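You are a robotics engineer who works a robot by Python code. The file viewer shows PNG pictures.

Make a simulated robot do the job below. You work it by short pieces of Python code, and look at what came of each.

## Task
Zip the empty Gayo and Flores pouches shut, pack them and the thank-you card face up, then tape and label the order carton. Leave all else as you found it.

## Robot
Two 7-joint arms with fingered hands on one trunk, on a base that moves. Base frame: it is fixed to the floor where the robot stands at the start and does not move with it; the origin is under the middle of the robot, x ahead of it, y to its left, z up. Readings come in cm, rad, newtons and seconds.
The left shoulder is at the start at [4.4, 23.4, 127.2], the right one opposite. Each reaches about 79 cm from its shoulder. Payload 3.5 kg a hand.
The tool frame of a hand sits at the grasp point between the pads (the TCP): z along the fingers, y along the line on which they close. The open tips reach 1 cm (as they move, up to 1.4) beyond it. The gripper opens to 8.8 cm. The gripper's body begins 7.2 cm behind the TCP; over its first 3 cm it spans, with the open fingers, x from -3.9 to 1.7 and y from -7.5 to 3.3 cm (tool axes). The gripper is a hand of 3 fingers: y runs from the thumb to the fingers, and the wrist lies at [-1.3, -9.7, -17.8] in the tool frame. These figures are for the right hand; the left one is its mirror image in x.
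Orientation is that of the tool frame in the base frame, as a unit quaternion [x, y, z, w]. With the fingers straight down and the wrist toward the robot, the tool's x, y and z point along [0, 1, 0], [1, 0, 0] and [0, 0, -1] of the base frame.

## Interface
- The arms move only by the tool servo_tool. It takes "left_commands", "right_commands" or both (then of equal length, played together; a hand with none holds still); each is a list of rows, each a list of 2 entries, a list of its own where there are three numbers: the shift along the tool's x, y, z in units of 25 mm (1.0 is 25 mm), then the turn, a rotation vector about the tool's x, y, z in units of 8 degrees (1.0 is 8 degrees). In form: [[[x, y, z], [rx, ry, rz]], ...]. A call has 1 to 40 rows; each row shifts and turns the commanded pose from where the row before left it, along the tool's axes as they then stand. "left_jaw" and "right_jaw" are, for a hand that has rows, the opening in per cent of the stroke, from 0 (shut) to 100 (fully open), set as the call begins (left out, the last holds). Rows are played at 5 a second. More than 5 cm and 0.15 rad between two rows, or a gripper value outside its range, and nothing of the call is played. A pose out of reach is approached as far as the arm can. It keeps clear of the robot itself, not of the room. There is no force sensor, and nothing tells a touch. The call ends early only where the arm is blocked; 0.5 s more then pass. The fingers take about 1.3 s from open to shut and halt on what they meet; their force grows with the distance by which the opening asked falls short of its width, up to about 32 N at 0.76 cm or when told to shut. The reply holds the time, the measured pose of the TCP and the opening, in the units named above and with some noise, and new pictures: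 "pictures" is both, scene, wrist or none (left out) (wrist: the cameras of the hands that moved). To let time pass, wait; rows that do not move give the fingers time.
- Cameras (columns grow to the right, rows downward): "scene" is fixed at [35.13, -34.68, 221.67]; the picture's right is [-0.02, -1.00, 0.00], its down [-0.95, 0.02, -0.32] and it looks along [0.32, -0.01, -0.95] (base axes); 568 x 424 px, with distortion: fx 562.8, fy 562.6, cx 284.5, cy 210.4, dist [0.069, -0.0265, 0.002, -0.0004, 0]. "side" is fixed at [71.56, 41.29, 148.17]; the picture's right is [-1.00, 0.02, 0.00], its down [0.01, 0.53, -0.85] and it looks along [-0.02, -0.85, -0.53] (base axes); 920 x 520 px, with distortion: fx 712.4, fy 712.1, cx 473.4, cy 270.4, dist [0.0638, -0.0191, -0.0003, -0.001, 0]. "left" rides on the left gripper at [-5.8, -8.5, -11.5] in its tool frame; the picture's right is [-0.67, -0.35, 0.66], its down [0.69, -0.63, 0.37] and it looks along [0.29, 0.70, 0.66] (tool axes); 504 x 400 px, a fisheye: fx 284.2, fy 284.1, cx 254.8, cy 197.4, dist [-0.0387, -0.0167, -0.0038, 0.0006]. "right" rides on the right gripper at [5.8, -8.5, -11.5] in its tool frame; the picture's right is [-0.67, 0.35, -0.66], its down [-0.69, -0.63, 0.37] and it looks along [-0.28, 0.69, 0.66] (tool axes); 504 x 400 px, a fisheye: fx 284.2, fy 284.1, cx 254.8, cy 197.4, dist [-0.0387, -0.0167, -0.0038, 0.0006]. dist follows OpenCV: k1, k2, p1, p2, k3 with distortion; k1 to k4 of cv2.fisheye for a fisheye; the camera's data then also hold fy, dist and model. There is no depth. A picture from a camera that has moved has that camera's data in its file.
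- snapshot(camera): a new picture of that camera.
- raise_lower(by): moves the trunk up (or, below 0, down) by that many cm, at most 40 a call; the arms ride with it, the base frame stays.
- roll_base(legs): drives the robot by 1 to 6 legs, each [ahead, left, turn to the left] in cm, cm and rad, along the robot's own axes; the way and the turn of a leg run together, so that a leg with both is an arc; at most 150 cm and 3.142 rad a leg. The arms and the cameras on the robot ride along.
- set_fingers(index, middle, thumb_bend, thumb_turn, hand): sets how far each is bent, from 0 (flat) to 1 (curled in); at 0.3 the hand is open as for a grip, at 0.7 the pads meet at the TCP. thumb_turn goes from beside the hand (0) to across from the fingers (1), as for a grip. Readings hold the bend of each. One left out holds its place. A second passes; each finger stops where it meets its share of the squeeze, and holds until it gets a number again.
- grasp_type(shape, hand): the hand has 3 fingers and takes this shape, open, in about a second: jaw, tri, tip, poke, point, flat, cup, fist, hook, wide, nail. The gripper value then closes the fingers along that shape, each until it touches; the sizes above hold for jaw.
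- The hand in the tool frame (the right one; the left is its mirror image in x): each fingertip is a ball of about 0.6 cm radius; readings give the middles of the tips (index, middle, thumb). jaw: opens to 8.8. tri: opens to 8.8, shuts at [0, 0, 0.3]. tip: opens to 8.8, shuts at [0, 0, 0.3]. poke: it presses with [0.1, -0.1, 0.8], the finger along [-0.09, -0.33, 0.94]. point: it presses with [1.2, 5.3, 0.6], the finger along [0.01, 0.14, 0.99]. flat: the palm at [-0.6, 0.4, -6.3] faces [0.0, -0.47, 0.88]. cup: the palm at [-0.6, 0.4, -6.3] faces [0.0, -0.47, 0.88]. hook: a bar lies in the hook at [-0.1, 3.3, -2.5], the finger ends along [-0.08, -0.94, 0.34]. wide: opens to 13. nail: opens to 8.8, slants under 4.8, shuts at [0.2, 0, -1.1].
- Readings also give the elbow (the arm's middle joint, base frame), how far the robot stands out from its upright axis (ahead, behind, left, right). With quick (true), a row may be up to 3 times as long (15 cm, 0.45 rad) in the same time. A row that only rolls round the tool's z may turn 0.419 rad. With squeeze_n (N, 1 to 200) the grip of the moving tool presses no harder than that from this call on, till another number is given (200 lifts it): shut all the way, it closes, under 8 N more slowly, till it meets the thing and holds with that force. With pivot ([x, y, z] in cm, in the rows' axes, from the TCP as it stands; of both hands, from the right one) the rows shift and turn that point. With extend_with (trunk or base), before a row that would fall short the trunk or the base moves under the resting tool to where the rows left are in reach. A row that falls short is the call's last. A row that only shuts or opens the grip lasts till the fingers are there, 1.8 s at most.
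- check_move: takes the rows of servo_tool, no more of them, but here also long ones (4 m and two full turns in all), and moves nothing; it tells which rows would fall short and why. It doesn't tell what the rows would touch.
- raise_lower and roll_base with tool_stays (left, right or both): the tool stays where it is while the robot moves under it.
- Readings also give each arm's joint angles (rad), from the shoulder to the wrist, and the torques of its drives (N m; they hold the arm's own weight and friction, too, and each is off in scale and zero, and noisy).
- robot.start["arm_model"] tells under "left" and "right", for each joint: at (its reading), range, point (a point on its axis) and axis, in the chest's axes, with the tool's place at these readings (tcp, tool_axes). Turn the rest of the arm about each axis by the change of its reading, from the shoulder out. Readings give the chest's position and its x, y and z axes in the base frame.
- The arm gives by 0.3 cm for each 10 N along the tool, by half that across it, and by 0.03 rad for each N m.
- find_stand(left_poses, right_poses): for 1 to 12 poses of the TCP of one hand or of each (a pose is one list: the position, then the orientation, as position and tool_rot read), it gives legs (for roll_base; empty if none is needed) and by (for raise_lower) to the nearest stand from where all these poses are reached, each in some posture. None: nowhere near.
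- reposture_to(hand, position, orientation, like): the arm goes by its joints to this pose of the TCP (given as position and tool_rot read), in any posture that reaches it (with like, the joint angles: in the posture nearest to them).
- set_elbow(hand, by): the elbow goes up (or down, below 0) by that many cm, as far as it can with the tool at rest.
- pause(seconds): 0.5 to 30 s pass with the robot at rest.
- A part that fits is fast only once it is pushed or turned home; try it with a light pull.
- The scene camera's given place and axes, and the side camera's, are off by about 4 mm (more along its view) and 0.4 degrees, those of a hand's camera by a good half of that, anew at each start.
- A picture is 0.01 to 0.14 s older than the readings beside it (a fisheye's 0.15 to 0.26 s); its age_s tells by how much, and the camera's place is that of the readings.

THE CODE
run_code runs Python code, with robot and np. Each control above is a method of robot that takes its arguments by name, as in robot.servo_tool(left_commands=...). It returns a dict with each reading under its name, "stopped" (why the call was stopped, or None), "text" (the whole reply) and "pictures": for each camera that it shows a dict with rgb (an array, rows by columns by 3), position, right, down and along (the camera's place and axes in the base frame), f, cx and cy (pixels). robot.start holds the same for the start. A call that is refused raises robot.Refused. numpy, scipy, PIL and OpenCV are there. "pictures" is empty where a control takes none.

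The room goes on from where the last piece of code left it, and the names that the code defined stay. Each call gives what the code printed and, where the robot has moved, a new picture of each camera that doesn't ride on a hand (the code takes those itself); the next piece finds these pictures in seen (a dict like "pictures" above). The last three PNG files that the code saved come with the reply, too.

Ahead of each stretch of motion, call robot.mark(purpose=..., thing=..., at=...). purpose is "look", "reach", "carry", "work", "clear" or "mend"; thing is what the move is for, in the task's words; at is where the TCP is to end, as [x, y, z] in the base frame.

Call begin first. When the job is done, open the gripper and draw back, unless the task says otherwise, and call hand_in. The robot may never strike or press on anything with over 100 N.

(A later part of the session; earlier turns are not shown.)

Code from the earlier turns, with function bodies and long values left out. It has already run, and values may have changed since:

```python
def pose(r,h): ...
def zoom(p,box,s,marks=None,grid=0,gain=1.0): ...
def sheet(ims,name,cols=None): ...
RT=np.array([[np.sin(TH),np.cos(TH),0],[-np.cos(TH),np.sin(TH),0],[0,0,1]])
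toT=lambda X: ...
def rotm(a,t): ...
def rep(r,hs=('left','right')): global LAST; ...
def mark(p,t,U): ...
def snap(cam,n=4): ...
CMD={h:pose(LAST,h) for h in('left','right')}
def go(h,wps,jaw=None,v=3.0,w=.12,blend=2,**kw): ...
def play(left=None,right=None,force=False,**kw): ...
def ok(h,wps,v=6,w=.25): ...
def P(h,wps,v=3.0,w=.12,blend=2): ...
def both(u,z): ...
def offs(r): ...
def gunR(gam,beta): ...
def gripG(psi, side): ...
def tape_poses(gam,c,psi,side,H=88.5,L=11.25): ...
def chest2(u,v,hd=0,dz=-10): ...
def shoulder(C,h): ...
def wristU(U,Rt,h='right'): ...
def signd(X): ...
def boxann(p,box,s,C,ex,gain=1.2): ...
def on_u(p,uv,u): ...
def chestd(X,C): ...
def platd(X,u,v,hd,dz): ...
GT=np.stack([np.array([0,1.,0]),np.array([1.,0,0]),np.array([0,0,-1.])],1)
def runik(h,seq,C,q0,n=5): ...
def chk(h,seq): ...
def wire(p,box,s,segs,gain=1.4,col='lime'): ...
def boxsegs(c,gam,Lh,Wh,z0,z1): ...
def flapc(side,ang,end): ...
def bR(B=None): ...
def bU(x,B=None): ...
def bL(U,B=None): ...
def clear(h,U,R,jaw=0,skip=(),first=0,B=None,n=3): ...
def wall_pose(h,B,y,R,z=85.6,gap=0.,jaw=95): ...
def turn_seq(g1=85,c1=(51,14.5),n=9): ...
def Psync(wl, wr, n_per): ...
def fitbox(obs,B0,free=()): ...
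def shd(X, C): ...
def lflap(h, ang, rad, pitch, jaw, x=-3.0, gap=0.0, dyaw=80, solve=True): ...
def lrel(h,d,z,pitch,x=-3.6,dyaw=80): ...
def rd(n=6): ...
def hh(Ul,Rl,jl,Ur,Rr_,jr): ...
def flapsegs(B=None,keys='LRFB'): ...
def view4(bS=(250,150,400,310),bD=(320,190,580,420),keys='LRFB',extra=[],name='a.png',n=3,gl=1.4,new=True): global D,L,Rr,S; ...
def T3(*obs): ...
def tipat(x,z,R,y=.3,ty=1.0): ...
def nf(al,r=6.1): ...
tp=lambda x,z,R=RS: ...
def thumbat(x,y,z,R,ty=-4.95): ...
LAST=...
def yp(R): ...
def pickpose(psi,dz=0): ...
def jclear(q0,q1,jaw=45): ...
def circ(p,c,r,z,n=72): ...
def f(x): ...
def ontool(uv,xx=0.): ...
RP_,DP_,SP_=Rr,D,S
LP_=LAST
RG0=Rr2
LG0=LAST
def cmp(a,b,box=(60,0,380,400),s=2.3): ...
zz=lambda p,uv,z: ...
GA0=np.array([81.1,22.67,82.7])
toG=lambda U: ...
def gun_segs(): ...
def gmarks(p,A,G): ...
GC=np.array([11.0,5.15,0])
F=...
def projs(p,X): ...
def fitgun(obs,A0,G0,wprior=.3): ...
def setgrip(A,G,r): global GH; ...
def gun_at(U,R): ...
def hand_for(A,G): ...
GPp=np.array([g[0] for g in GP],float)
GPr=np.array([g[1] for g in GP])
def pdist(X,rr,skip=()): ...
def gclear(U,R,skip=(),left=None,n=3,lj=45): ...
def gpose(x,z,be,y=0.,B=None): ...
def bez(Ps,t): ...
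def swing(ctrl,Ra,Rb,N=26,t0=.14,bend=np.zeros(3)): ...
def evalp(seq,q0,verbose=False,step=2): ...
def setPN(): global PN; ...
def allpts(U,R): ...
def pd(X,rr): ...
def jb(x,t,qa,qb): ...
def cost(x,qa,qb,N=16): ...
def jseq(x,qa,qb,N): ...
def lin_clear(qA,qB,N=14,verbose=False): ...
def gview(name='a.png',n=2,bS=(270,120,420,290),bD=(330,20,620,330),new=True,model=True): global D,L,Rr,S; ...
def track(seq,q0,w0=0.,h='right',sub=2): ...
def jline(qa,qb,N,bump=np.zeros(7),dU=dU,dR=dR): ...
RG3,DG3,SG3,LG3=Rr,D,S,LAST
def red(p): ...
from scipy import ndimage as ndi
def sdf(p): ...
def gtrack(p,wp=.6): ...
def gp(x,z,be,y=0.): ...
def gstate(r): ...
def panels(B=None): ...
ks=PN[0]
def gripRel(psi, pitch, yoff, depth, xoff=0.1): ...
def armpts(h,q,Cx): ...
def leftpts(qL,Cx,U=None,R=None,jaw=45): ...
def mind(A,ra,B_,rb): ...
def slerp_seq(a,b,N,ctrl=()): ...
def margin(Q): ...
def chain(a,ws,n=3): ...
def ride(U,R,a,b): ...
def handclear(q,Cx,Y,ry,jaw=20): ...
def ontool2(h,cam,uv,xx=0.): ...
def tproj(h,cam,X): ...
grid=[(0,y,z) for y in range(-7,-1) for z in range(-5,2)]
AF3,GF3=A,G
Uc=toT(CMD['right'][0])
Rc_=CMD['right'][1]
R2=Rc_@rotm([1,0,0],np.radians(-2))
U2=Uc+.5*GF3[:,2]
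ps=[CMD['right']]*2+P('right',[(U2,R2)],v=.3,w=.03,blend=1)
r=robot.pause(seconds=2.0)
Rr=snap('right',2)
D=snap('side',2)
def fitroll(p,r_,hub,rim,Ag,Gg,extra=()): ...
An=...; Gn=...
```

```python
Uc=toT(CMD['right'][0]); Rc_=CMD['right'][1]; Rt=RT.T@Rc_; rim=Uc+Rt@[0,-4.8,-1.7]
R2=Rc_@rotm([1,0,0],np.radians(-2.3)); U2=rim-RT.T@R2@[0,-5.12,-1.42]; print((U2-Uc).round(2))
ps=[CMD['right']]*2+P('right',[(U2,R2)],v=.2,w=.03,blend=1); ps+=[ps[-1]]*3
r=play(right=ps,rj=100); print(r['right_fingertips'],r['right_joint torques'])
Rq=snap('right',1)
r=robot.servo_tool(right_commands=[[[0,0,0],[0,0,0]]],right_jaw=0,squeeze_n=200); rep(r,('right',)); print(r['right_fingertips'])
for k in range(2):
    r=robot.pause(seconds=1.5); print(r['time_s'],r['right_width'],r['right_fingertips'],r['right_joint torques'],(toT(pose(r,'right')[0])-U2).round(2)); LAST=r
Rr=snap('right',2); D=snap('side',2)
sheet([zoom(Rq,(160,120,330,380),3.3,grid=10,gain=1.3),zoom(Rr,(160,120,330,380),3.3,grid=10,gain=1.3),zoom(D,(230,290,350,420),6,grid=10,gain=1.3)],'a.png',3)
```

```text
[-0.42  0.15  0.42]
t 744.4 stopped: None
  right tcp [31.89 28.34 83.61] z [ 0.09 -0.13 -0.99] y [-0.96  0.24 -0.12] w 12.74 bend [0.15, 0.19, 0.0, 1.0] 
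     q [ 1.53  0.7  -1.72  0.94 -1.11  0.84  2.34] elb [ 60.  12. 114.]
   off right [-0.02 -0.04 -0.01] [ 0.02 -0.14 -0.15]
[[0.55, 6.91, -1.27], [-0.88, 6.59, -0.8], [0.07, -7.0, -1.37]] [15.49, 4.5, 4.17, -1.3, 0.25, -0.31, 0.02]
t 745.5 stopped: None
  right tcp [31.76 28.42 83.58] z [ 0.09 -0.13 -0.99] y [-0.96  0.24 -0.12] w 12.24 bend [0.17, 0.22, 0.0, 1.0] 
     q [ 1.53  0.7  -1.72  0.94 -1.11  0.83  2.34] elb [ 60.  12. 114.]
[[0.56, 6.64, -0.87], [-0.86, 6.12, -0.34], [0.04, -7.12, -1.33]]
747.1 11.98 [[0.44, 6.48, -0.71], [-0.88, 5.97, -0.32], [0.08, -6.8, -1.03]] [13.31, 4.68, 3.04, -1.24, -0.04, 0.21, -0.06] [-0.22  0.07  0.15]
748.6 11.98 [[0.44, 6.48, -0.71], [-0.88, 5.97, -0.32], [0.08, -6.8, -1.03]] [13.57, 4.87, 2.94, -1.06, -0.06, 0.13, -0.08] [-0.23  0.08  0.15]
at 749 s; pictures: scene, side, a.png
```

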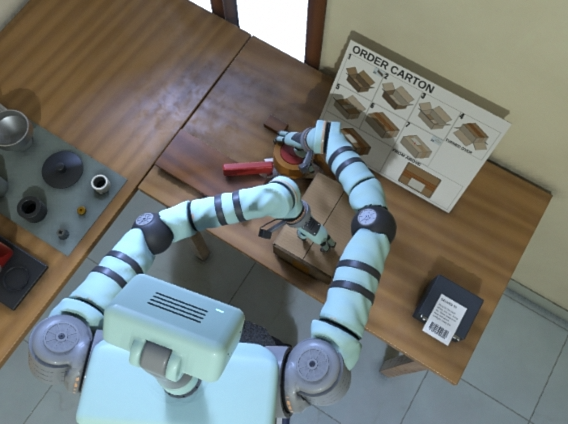

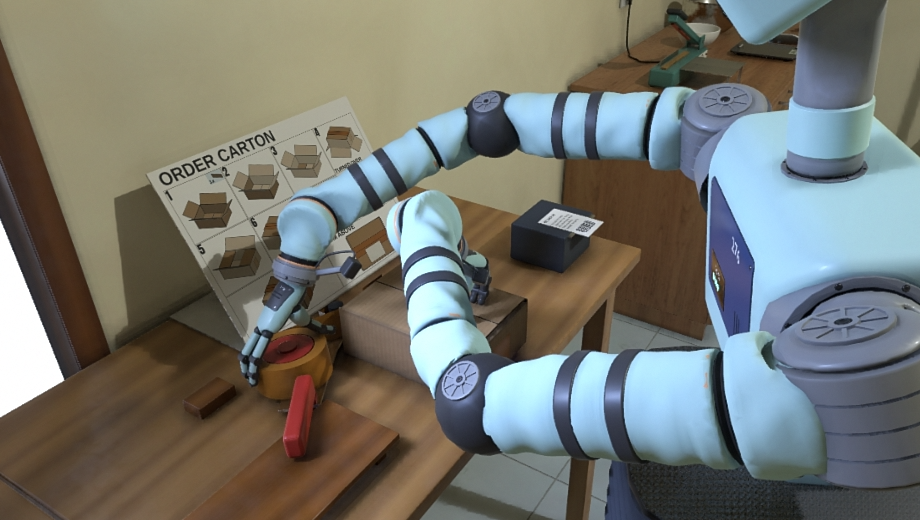

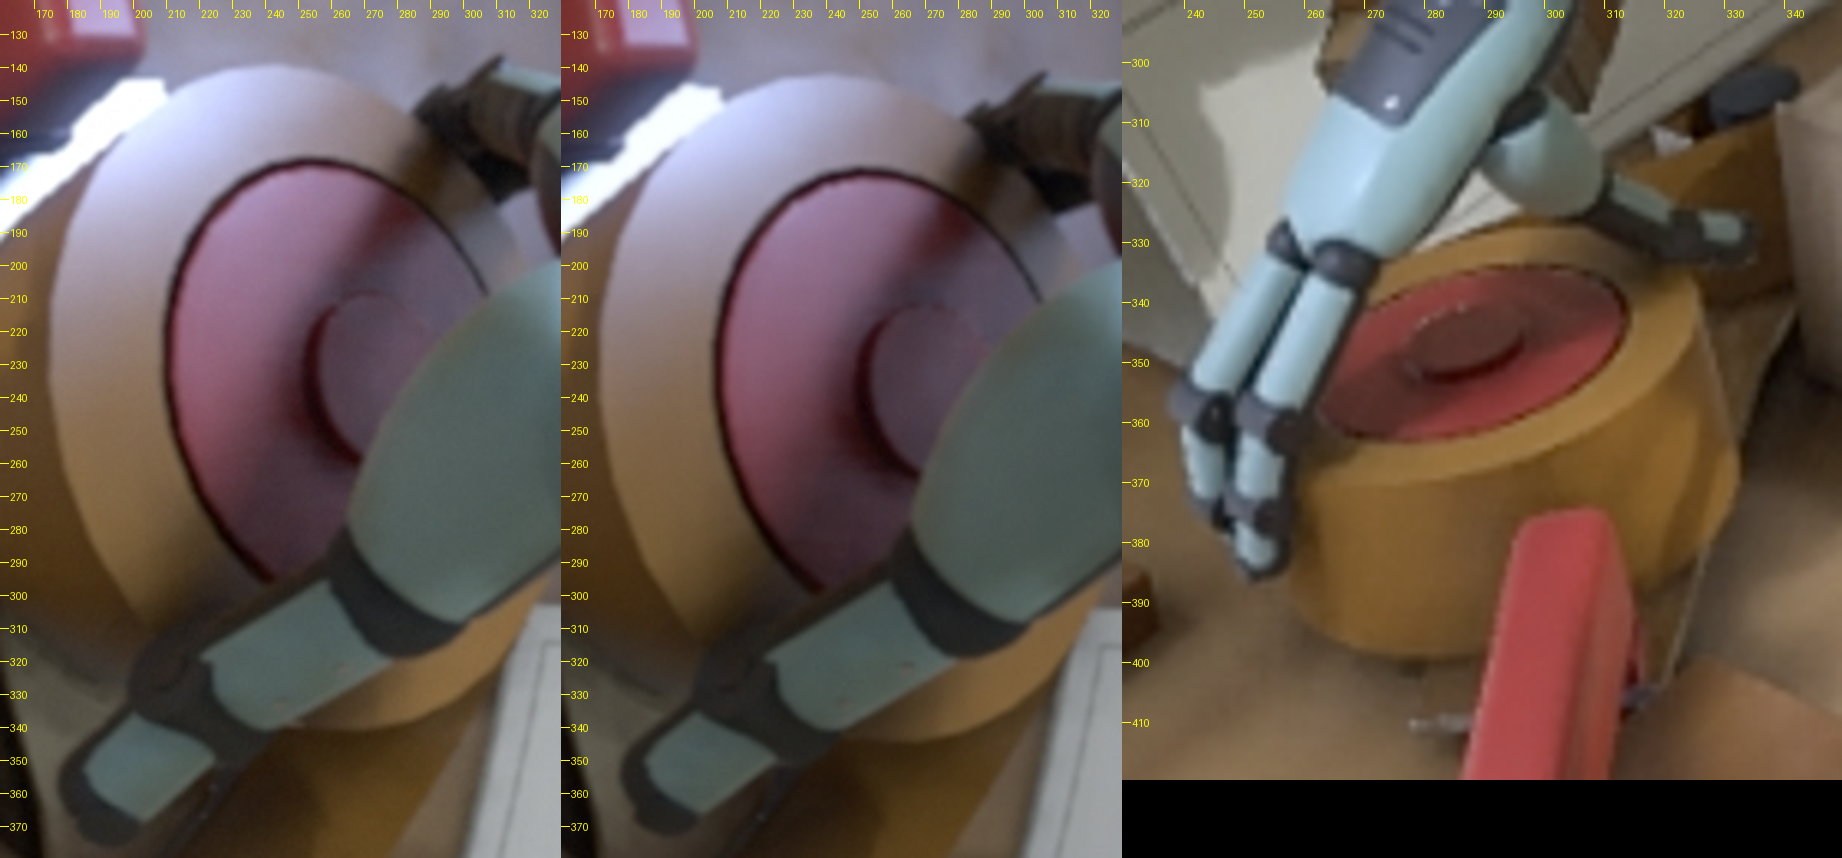

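```python
Uc=toT(CMD['right'][0]); Rc_=CMD['right'][1]; Rt=RT.T@Rc_; yv=Rt[:,1]-Gn[:,2]*(Rt[:,1]@Gn[:,2])
U2=Uc+.7*yv
r=go('right',[(U2,Rc_)],v=.15,blend=1); print(r['right_fingertips'])
r=robot.pause(seconds=1.5); print(r['time_s'],r['right_width'],r['right_fingertips'],r['right_joint torques'],(toT(pose(r,'right')[0])-U2).round(2)); LAST=r
Rr=snap('right',2); D=snap('side',2)
sheet([zoom(Rr,(160,120,330,380),3.3,grid=10,gain=1.3),zoom(D,(230,290,370,420),6.6,grid=10,gain=1.3)],'b.png',3)
```

```text
t 753.1 stopped: None
  right tcp [31.25 28.54 83.85] z [ 0.09 -0.13 -0.99] y [-0.96  0.24 -0.12] w 11.14 bend [0.21, 0.25, 0.0, 1.0] 
     q [ 1.54  0.67 -1.72  0.89 -1.11  0.86  2.33] elb [ 59.  11. 113.]
   off right [ 0.01 -0.01  0.26] [ 0.04 -0.26 -0.29]
[[0.52, 6.24, -0.55], [-1.01, 5.82, -0.13], [0.1, -6.27, -0.58]]
754.6 11.16 [[0.52, 6.24, -0.55], [-0.92, 5.83, -0.05], [-0.09, -6.4, -0.71]] [14.47, 4.35, 3.52, -1.23, 0.09, -0.15, 0.0] [-0.03 -0.    0.28]
at 755 s; pictures: scene, side, b.png
```

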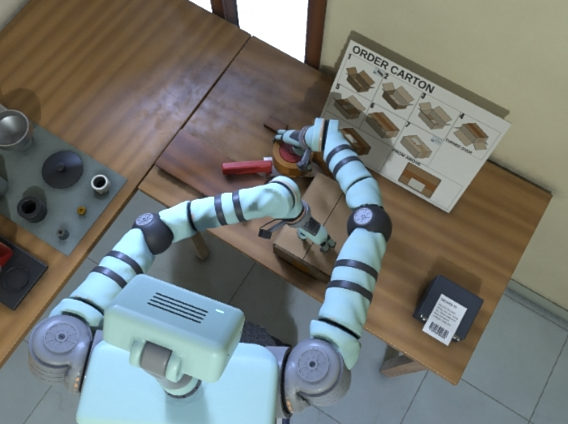

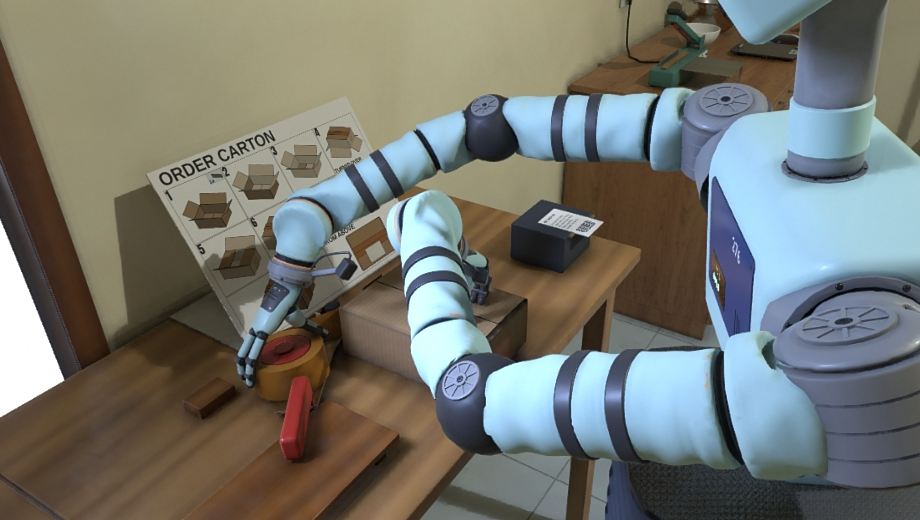

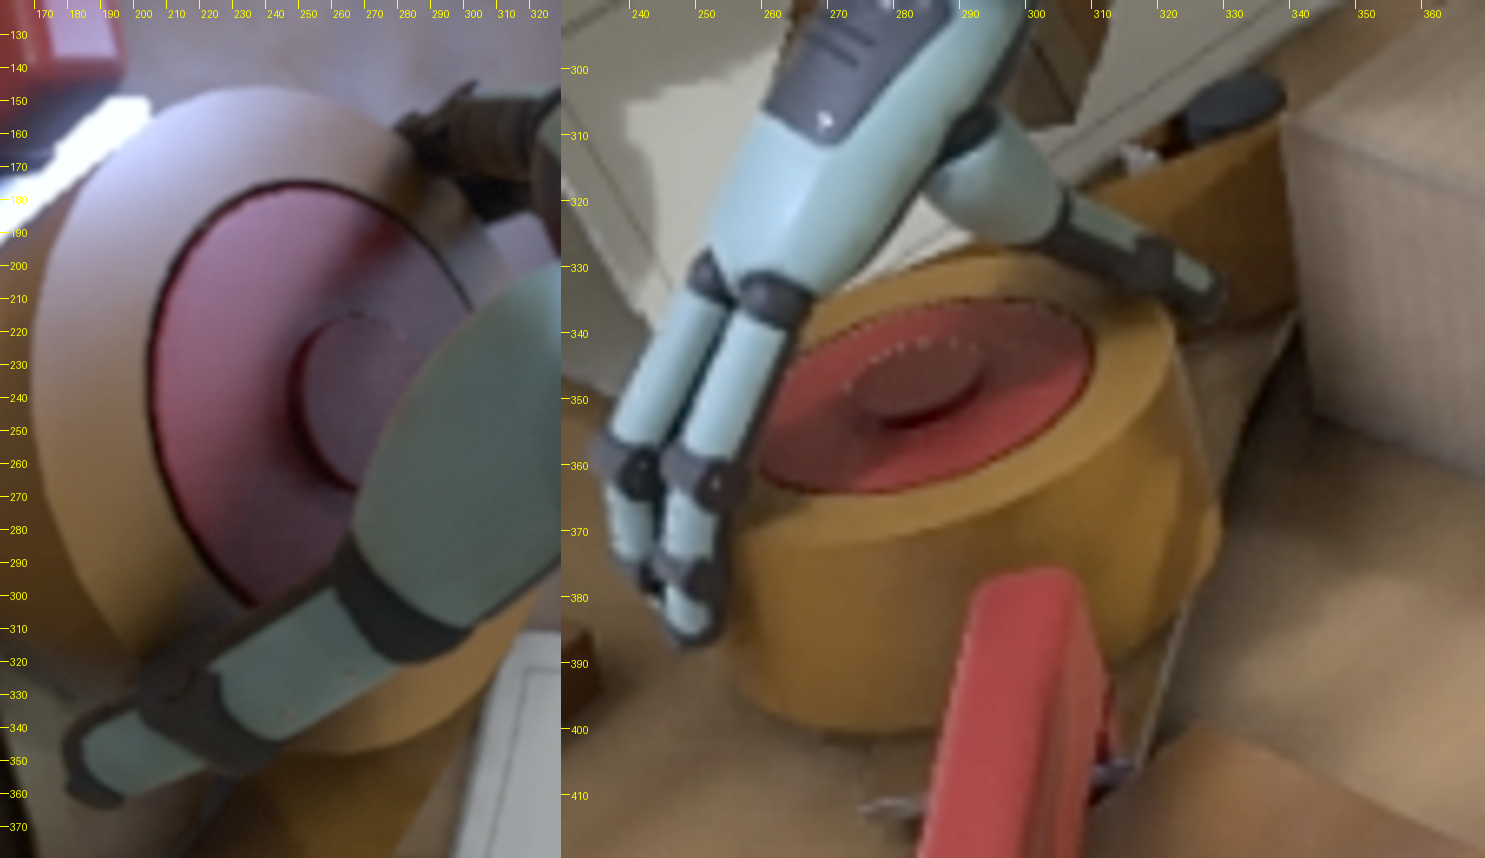

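```python
Uc=toT(CMD['right'][0]); RQ0=Rr
r=go('right',[(Uc+[0,0,.6],Rc_)],v=.12,blend=1); print(r['right_fingertips'])
r=go('right',[(Uc+[-.2,.2,2.2],Rc_)],v=.3,blend=1); print(r['right_fingertips'],r['right_joint torques'])
Rr=snap('right',2); D=snap('side',2)
sheet([zoom(Rr,(110,0,330,380),2.4,grid=10,gain=1.3),cmp(RQ0,Rr,(110,0,330,380),2.4),zoom(D,(230,280,370,420),5.6,grid=10,gain=1.3)],'a.png',3)
```

```text
t 756.3 stopped: None
  right tcp [31.15 28.39 84.26] z [ 0.09 -0.13 -0.99] y [-0.96  0.24 -0.12] w 10.58 bend [0.25, 0.26, 0.0, 1.0] 
     q [ 1.55  0.68 -1.72  0.91 -1.11  0.86  2.34] elb [ 60.  12. 114.]
   off right [-0.09 -0.16  0.07] [-0.08 -0.28 -0.19]
[[0.44, 5.85, -0.28], [-0.97, 5.61, 0.0], [0.07, -6.08, -0.55]]
t 758.4 stopped: None
  right tcp [31.08 28.8  85.77] z [ 0.09 -0.13 -0.99] y [-0.96  0.24 -0.12] w 10.19 bend [0.28, 0.27, 0.0, 0.99] 
     q [ 1.57  0.69 -1.72  0.92 -1.11  0.88  2.34] elb [ 60.  12. 115.]
   off right [ 0.04  0.05 -0.02] [ 0.02 -0.14 -0.15]
[[0.49, 5.5, -0.17], [-0.98, 5.57, 0.11], [0.09, -6.09, -0.36]] [17.85, 5.23, 5.32, -1.85, 0.45, -0.2, 0.05]
at 759 s; pictures: scene, side, a.png
```

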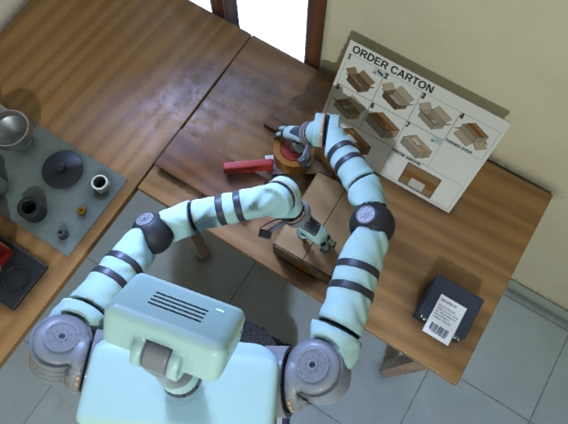

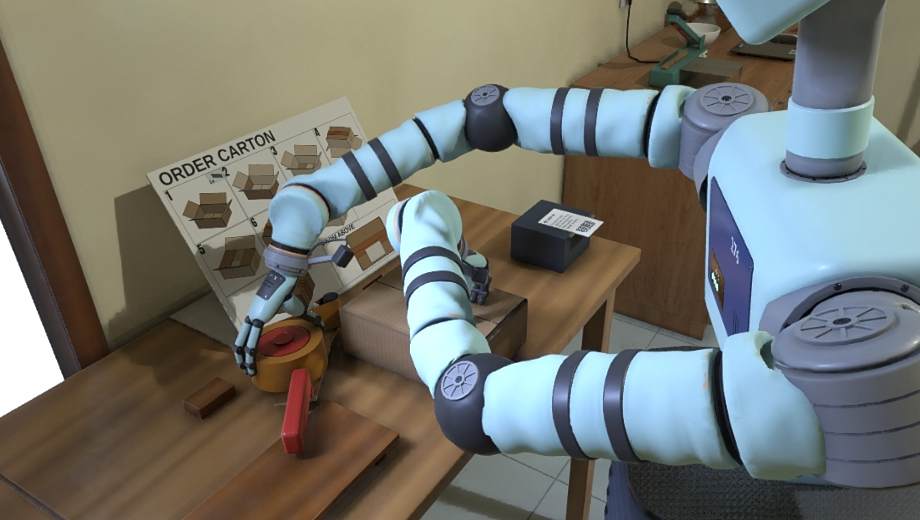

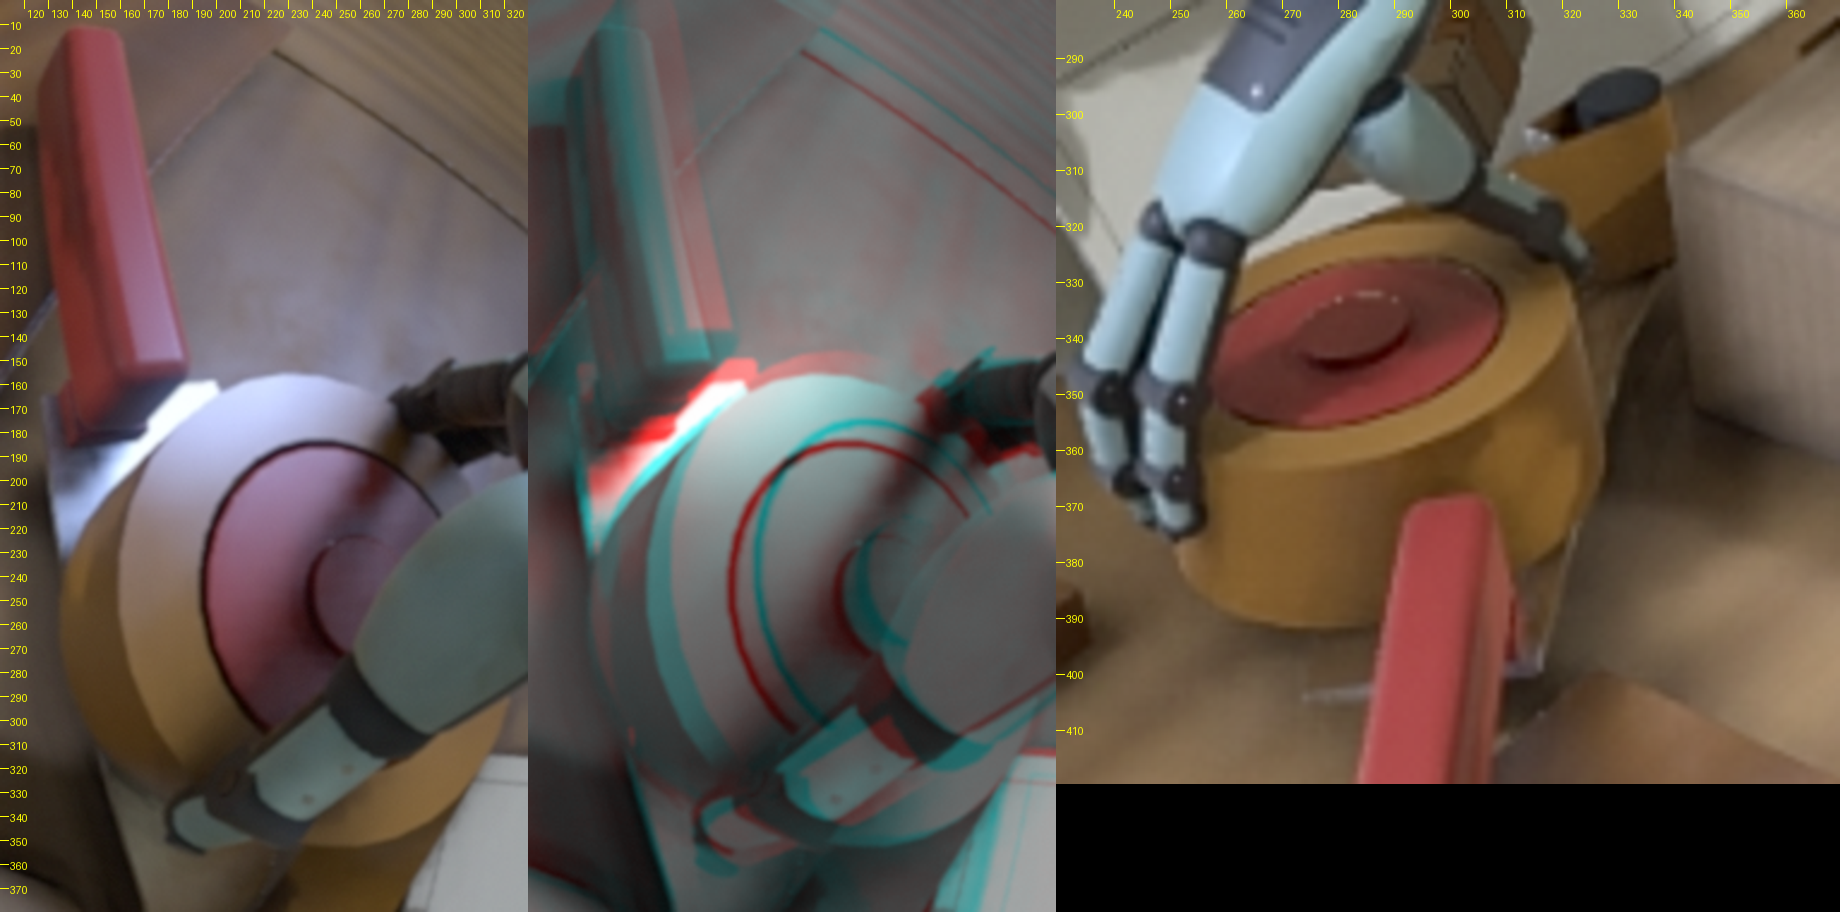

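```python
def ellfit(p,r_,Ag,Gg,show=False):
    # automatic: dark ring round the hub and the roll's outline, searched along the normals of the model
    A,G=Ag,Gg; g=ndi.gaussian_filter(p['rgb'].astype(float),(.7,.7,0)); rdn=(g[...,0]-g[...,1])/(g[...,0]+g[...,1]+8); lum=g.mean(2)
    for it,W in enumerate((12,5,3)):
        uv=projs(p,A+F['hub'][:-1:4]@G.T); t=np.roll(uv,-1,0)-np.roll(uv,1,0); n=np.c_[t[:,1],-t[:,0]]; n/=np.linalg.norm(n,axis=1)[:,None]; ob=[]
        for q_,n_ in zip(uv,n):
            if (q_[0]-226)*.72+(q_[1]-300)*.69>-9 or q_[0]>292: continue
            s=np.arange(-W,W+.1,.25); X=q_+s[:,None]*n_; sm=lambda im,X: ndi.map_coordinates(im,X[:,::-1].T,order=1)
            v=np.log(sm(lum,X)+3)-.5*(np.log(sm(lum,X+2.2*n_)+3)+np.log(sm(lum,X-2.2*n_)+3)); i=v.argmin()
            if v[i]<-.06: ob.append((p,tuple(X[i]),'hub'))
        A,G,res,x=fitgun(ob,A,G,3. if it==0 else 1.5)
        if it: 
            ob=[o for o,e in zip(ob,res) if abs(e)<1.2]; A,G,res,x=fitgun(ob,A,G,1.5)
    return A,G,ob
pt,Rt=pose(LAST,'right'); Ag,Gg=An+[-.9,.4,1.7],Gn
RQ1=Rr; LQ1=LAST
A,G=fitroll(Rr,LAST,[(193.3,243),(240,183.2),(221,305),(205,200),(278,199),(292,214),(202,279)],[(159,245),(229,155.3),(250,352),(290,340),(177,179),(268,166),(187,318)],Ag,Gg,[(D,(329.5,296.5),'rt',1),(D,(273.5,404),'pc2',1),(D,(316,399.5),'pc1',1),(Rr,(128,164),'pc1',.5),(Rr,(200,158.5),'pc2',.5)])
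AQ,GQ=A,G; print(A.round(2),G.round(3),'low',[(A+G@np.array(x_)).round(1) for x_ in([0,0,2.85],[11,10.4,2.4],[28.7,.5,1.7])])
r=robot.pause(seconds=2.); LAST=r; print(r['right_fingertips'])
Rr=snap('right',2)
sheet([cmp(RQ1,Rr,(110,0,330,380),2.6),cmp(RG3,Rr,(110,0,330,380),2.6)],'b.png',3)
```

```text
face centre [-0.24 -0.14 -1.08] axis [-0.04  0.08  1.  ] rim at thumb [-0.25 -5.42 -0.68] at fingers [-0.22  5.15 -1.48] rms 0.89
[43.24 30.78 84.64] [[-0.83 -0.55  0.02]
 [-0.55  0.83 -0.08]
 [ 0.02 -0.08 -1.  ]] low [array([43.3, 30.6, 81.8]), array([28.4, 33.1, 81.7]), array([19.1, 15.2, 83.6])]
[[0.51, 5.28, -0.18], [-1.04, 5.4, 0.23], [-0.05, -6.16, -0.38]]
at 761 s; pictures: scene, side, b.png
```

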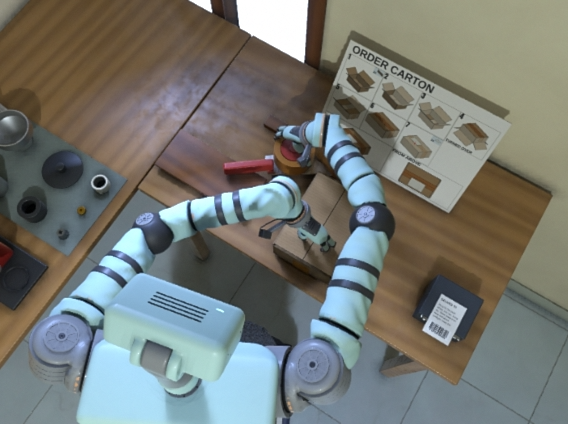

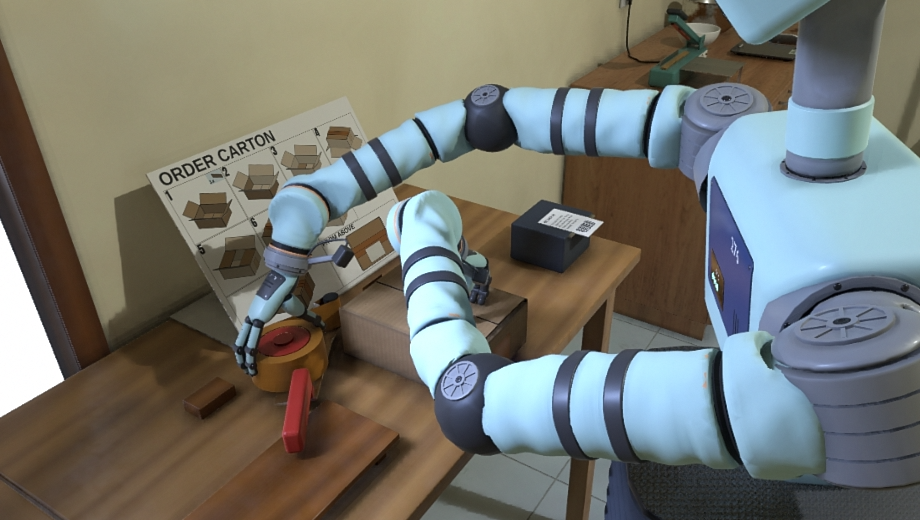

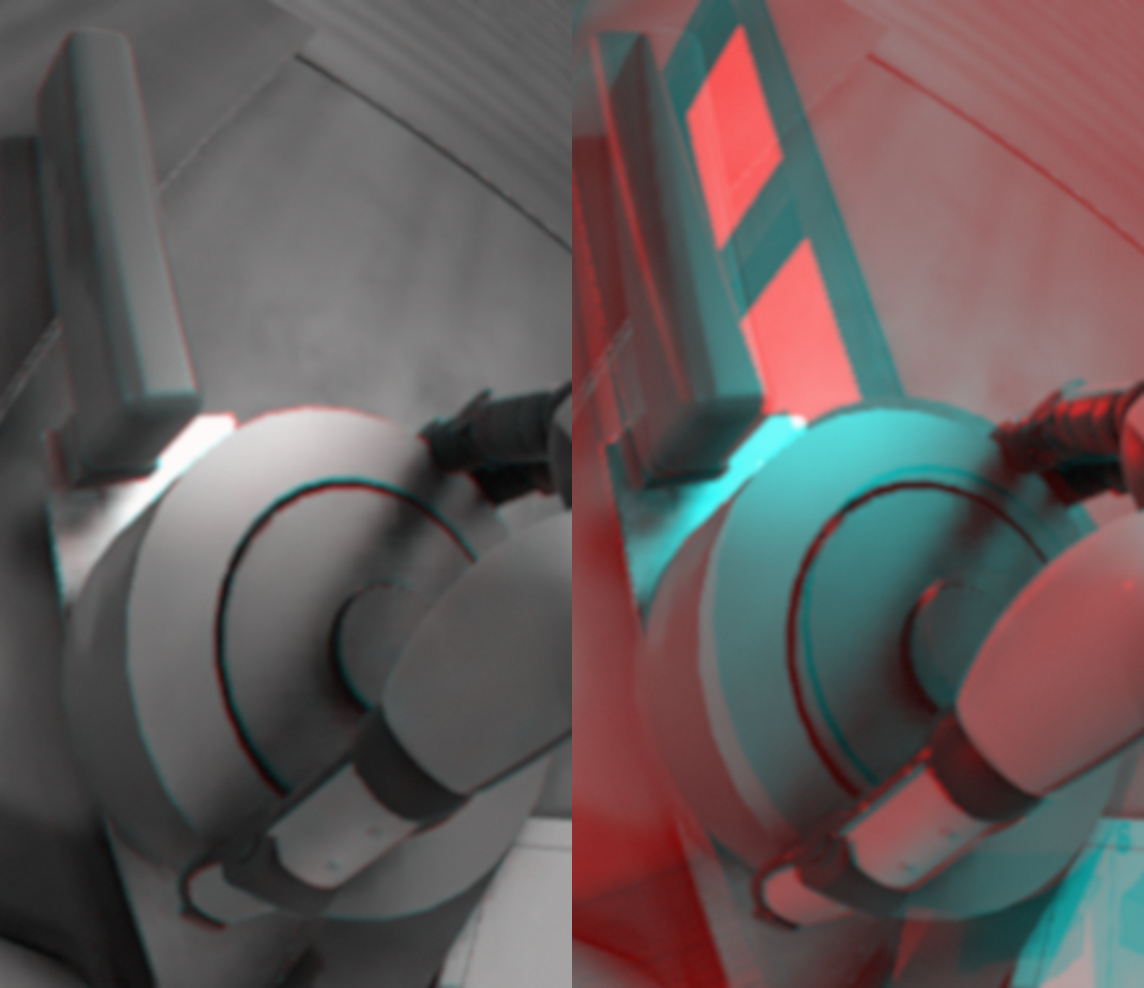

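```python
setgrip(AQ,GQ,LQ1)
ang=np.radians(194); Gf=np.stack([[np.cos(ang),np.sin(ang),0],[np.sin(ang),-np.cos(ang),0],[0,0,-1]],1); print(Gf.round(2),np.linalg.det(Gf))
Af=np.array([31.9,31.2,82.7])-Gf@GC
o_=toT(pose(LAST,'right')[0])-toT(CMD['right'][0])
w=[hand_for(Af+[-.2,-.2,2.3],Gf),hand_for(Af+[0,0,.05],Gf)]; w=[(w[0][0]-o_,w[0][1]),(w[1][0]-o_,w[1][1],.7)]
ps=P('right',w,v=1.2,w=.07,blend=1)
for p_,R_ in ps:
    A,G=gun_at(toT(p_),R_); d=pd(A+GPp@G.T,GPr); print(toT(p_).round(1),{k:round(float(d[ks.index(k)]),1) for k in('wR','wB','sign','shelf','table')})
good=ok('right',w); print(good)
assert good[0]
mark('mend','tape gun',w[-1][0])
r=play(right=ps); print(r['right_fingertips'])
Uc=toT(CMD['right'][0]); Rc_=CMD['right'][1]
ps=[CMD['right']]*5+P('right',[(Uc+[0,0,3.2],Rc_)],v=1.2,blend=1)
r=play(right=ps,rj=100); print(r['right_fingertips'])
Rr=snap('right',2); D=snap('side',2); S=snap('scene',2)
sheet([zoom(Rr,(100,0,400,400),2.3,grid=10,gain=1.3,marks=gmarks(Rr,Af,Gf)[::2]),zoom(D,(190,260,370,460),5.6,grid=10,gain=1.3,marks=gmarks(D,Af,Gf)[::2])],'a.png',3)
```

```text
[[-0.97 -0.24  0.  ]
 [-0.24  0.97  0.  ]
 [ 0.    0.   -1.  ]] 0.9999999999999999
[31.1 28.9 85.8] {'wR': 1.6, 'wB': 1.6, 'sign': 4.3, 'shelf': 0.5, 'table': 1.5}
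[31.2 29.3 85.9] {'wR': 1.5, 'wB': 1.5, 'sign': 4.0, 'shelf': 0.4, 'table': 1.7}
[31.2 29.7 86. ] {'wR': 1.5, 'wB': 1.5, 'sign': 3.7, 'shelf': 0.5, 'table': 1.9}
[31.3 30.  86.1] {'wR': 1.5, 'wB': 1.5, 'sign': 3.4, 'shelf': 0.5, 'table': 2.0}
[31.4 30.4 86.2] {'wR': 1.3, 'wB': 1.6, 'sign': 3.1, 'shelf': 1.2, 'table': 2.2}
[31.5 30.7 86.2] {'wR': 1.0, 'wB': 1.7, 'sign': 2.9, 'shelf': 2.1, 'table': 2.2}
[31.5 30.8 85.7] {'wR': 1.0, 'wB': 1.7, 'sign': 2.5, 'shelf': 2.1, 'table': 1.6}
[31.6 30.9 85. ] {'wR': 1.1, 'wB': 1.6, 'sign': 2.1, 'shelf': 2.0, 'table': 1.0}
[31.6 30.9 84.4] {'wR': 1.1, 'wB': 1.6, 'sign': 1.8, 'shelf': 2.0, 'table': 0.3}
[31.7 31.  84.1] {'wR': 1.2, 'wB': 1.6, 'sign': 1.6, 'shelf': 2.1, 'table': 0.0}
(True, [2, 3], 'every row is in reach')
t 765.9 stopped: None
  right tcp [31.49 30.94 84.08] z [ 0.05 -0.07 -1.  ] y [-0.83  0.56 -0.08] w 10.0 bend [0.3, 0.28, 0.0, 0.97] 
     q [ 1.66  0.7  -1.97  1.04 -1.2   0.53  3.  ] elb [ 59.  12. 117.]
   off right [-0.16 -0.03  0.02] [-0.11 -0.29  0.01]
[[0.51, 5.28, -0.18], [-1.06, 5.29, 0.3], [0.09, -6.24, -0.36]]
t 769.2 stopped: None
  right tcp [31.69 30.92 87.09] z [ 0.04 -0.07 -1.  ] y [-0.83  0.55 -0.07] w 12.99 bend [0.14, 0.15, 0.0, 1.0] 
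     q [ 1.72  0.75 -1.98  1.11 -1.2   0.55  3.02] elb [ 60.  12. 119.]
   off right [ 0.04 -0.04 -0.17] [0.   0.18 0.25]
[[0.53, 6.95, -1.24], [-0.97, 7.01, -1.07], [-0.04, -7.06, -1.34]]
at 770 s; pictures: scene, side, a.png
```

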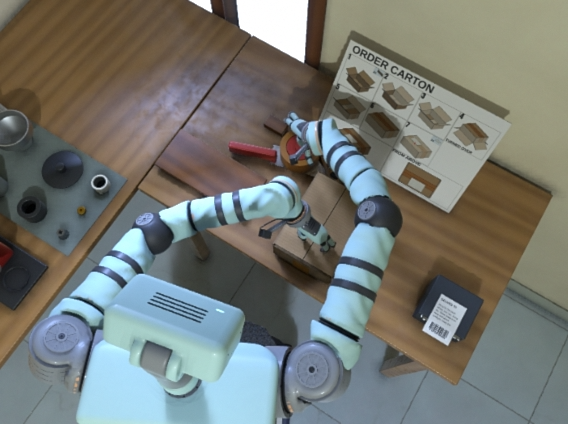

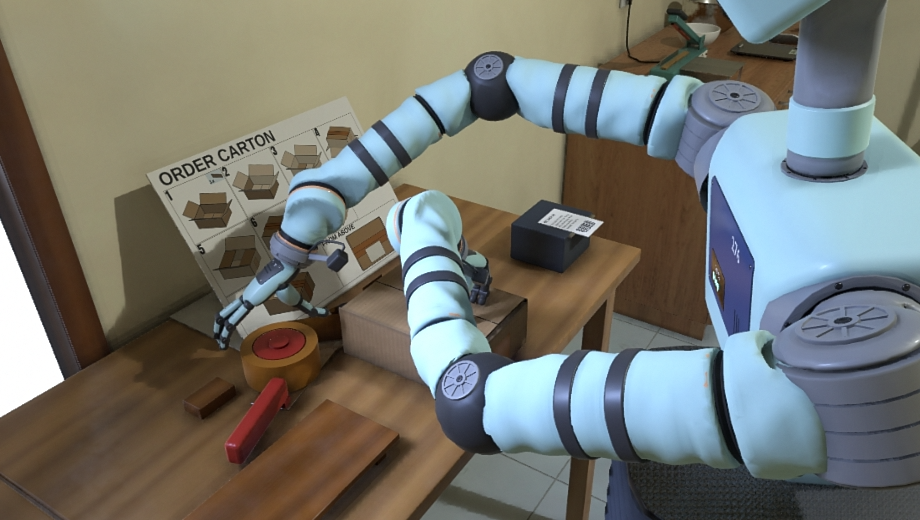

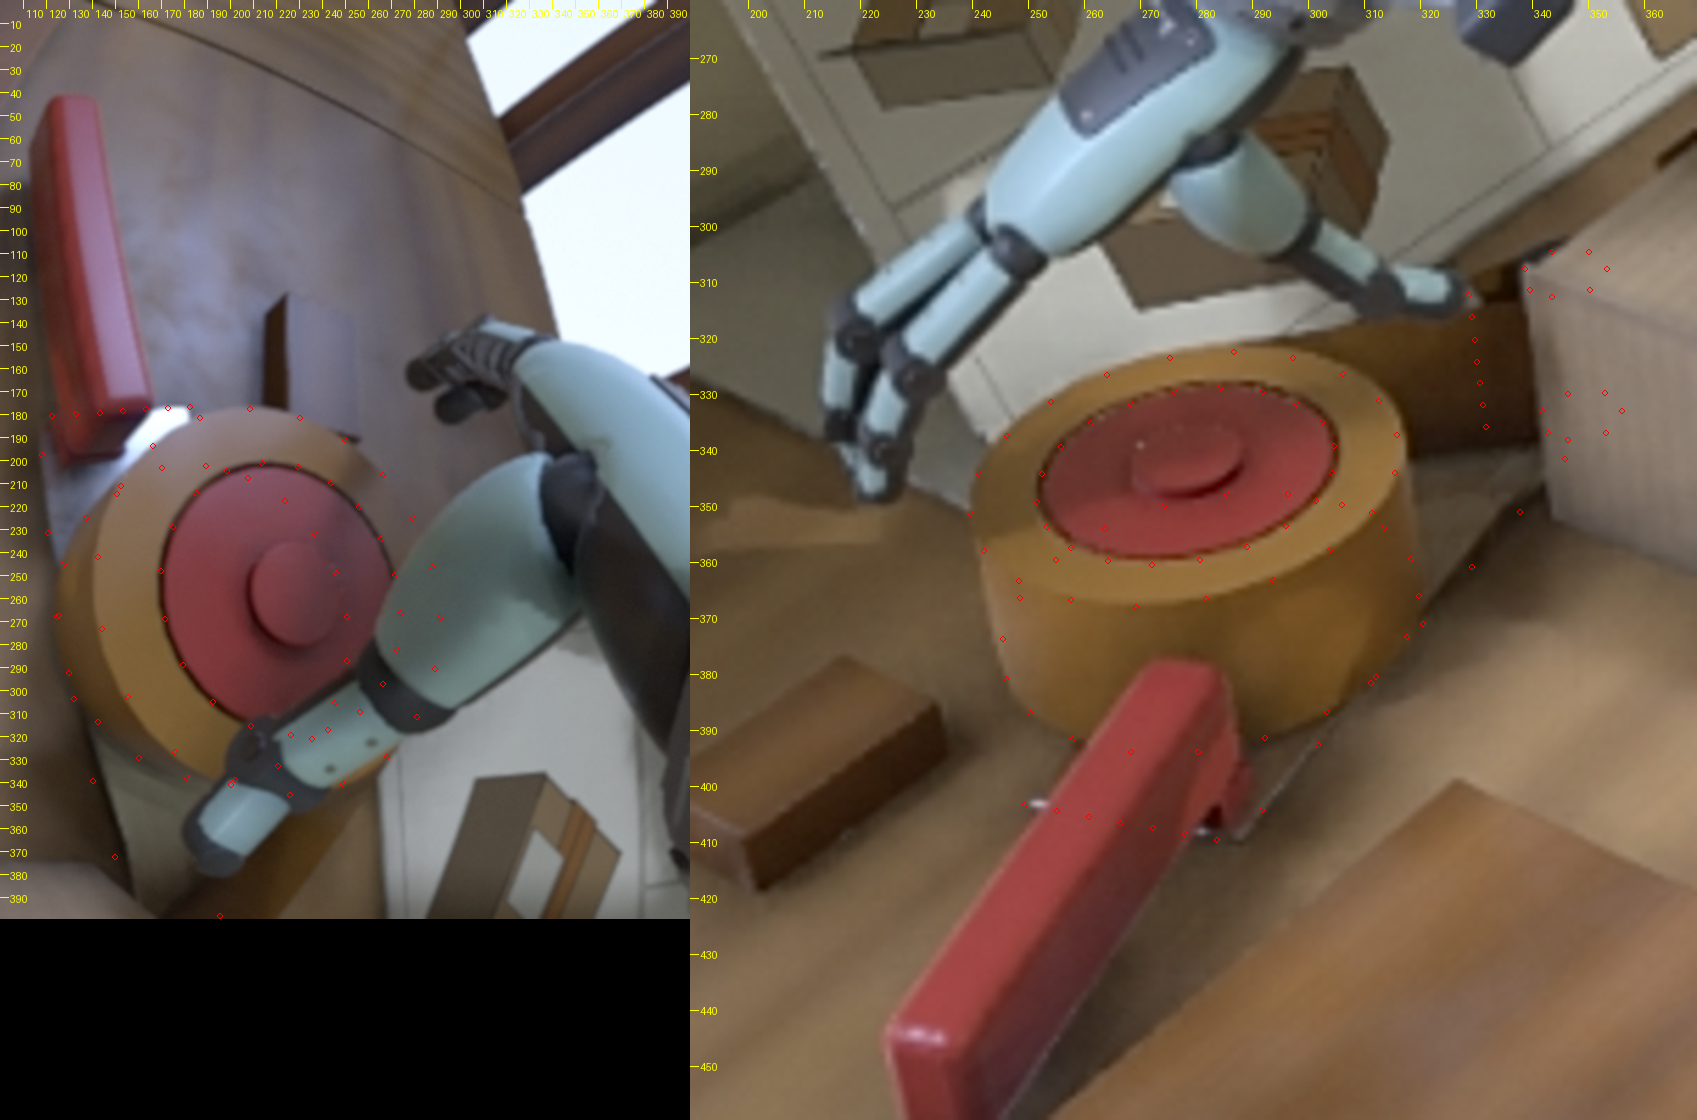

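```python
RL0,DL0,SL0,LL0=Rr,D,S,LAST
r=robot.set_fingers(thumb_bend=.3,thumb_turn=1.0,hand='right'); rep(r,('right',)); print(r['right_fingertips'])
r=robot.pause(seconds=.5); LAST=r; print(r['right_fingertips'],r['right_bend'])
Rr=snap('right',2); D=snap('side',2)
sheet([zoom(Rr,(140,130,360,390),3.6,grid=20,gain=1.4,marks=tproj('right',Rr,grid)),zoom(D,(200,260,350,400),6.6,grid=10,gain=1.3)],'b.png',3)
```

```text
t 772.4 stopped: None
  right tcp [31.7  30.92 87.07] z [ 0.04 -0.07 -1.  ] y [-0.83  0.55 -0.07] w 10.62 bend [0.14, 0.15, 0.29, 0.98] 
     q [ 1.72  0.75 -1.98  1.11 -1.2   0.55  3.02] elb [ 60.  12. 119.]
[[0.53, 6.95, -1.24], [-0.97, 7.01, -1.07], [0.02, -5.06, 0.09]]
[[0.53, 6.95, -1.24], [-0.97, 7.01, -1.07], [0.02, -5.06, 0.09]] [0.14, 0.15, 0.31, 0.98]
at 773 s; pictures: scene, side, b.png
```

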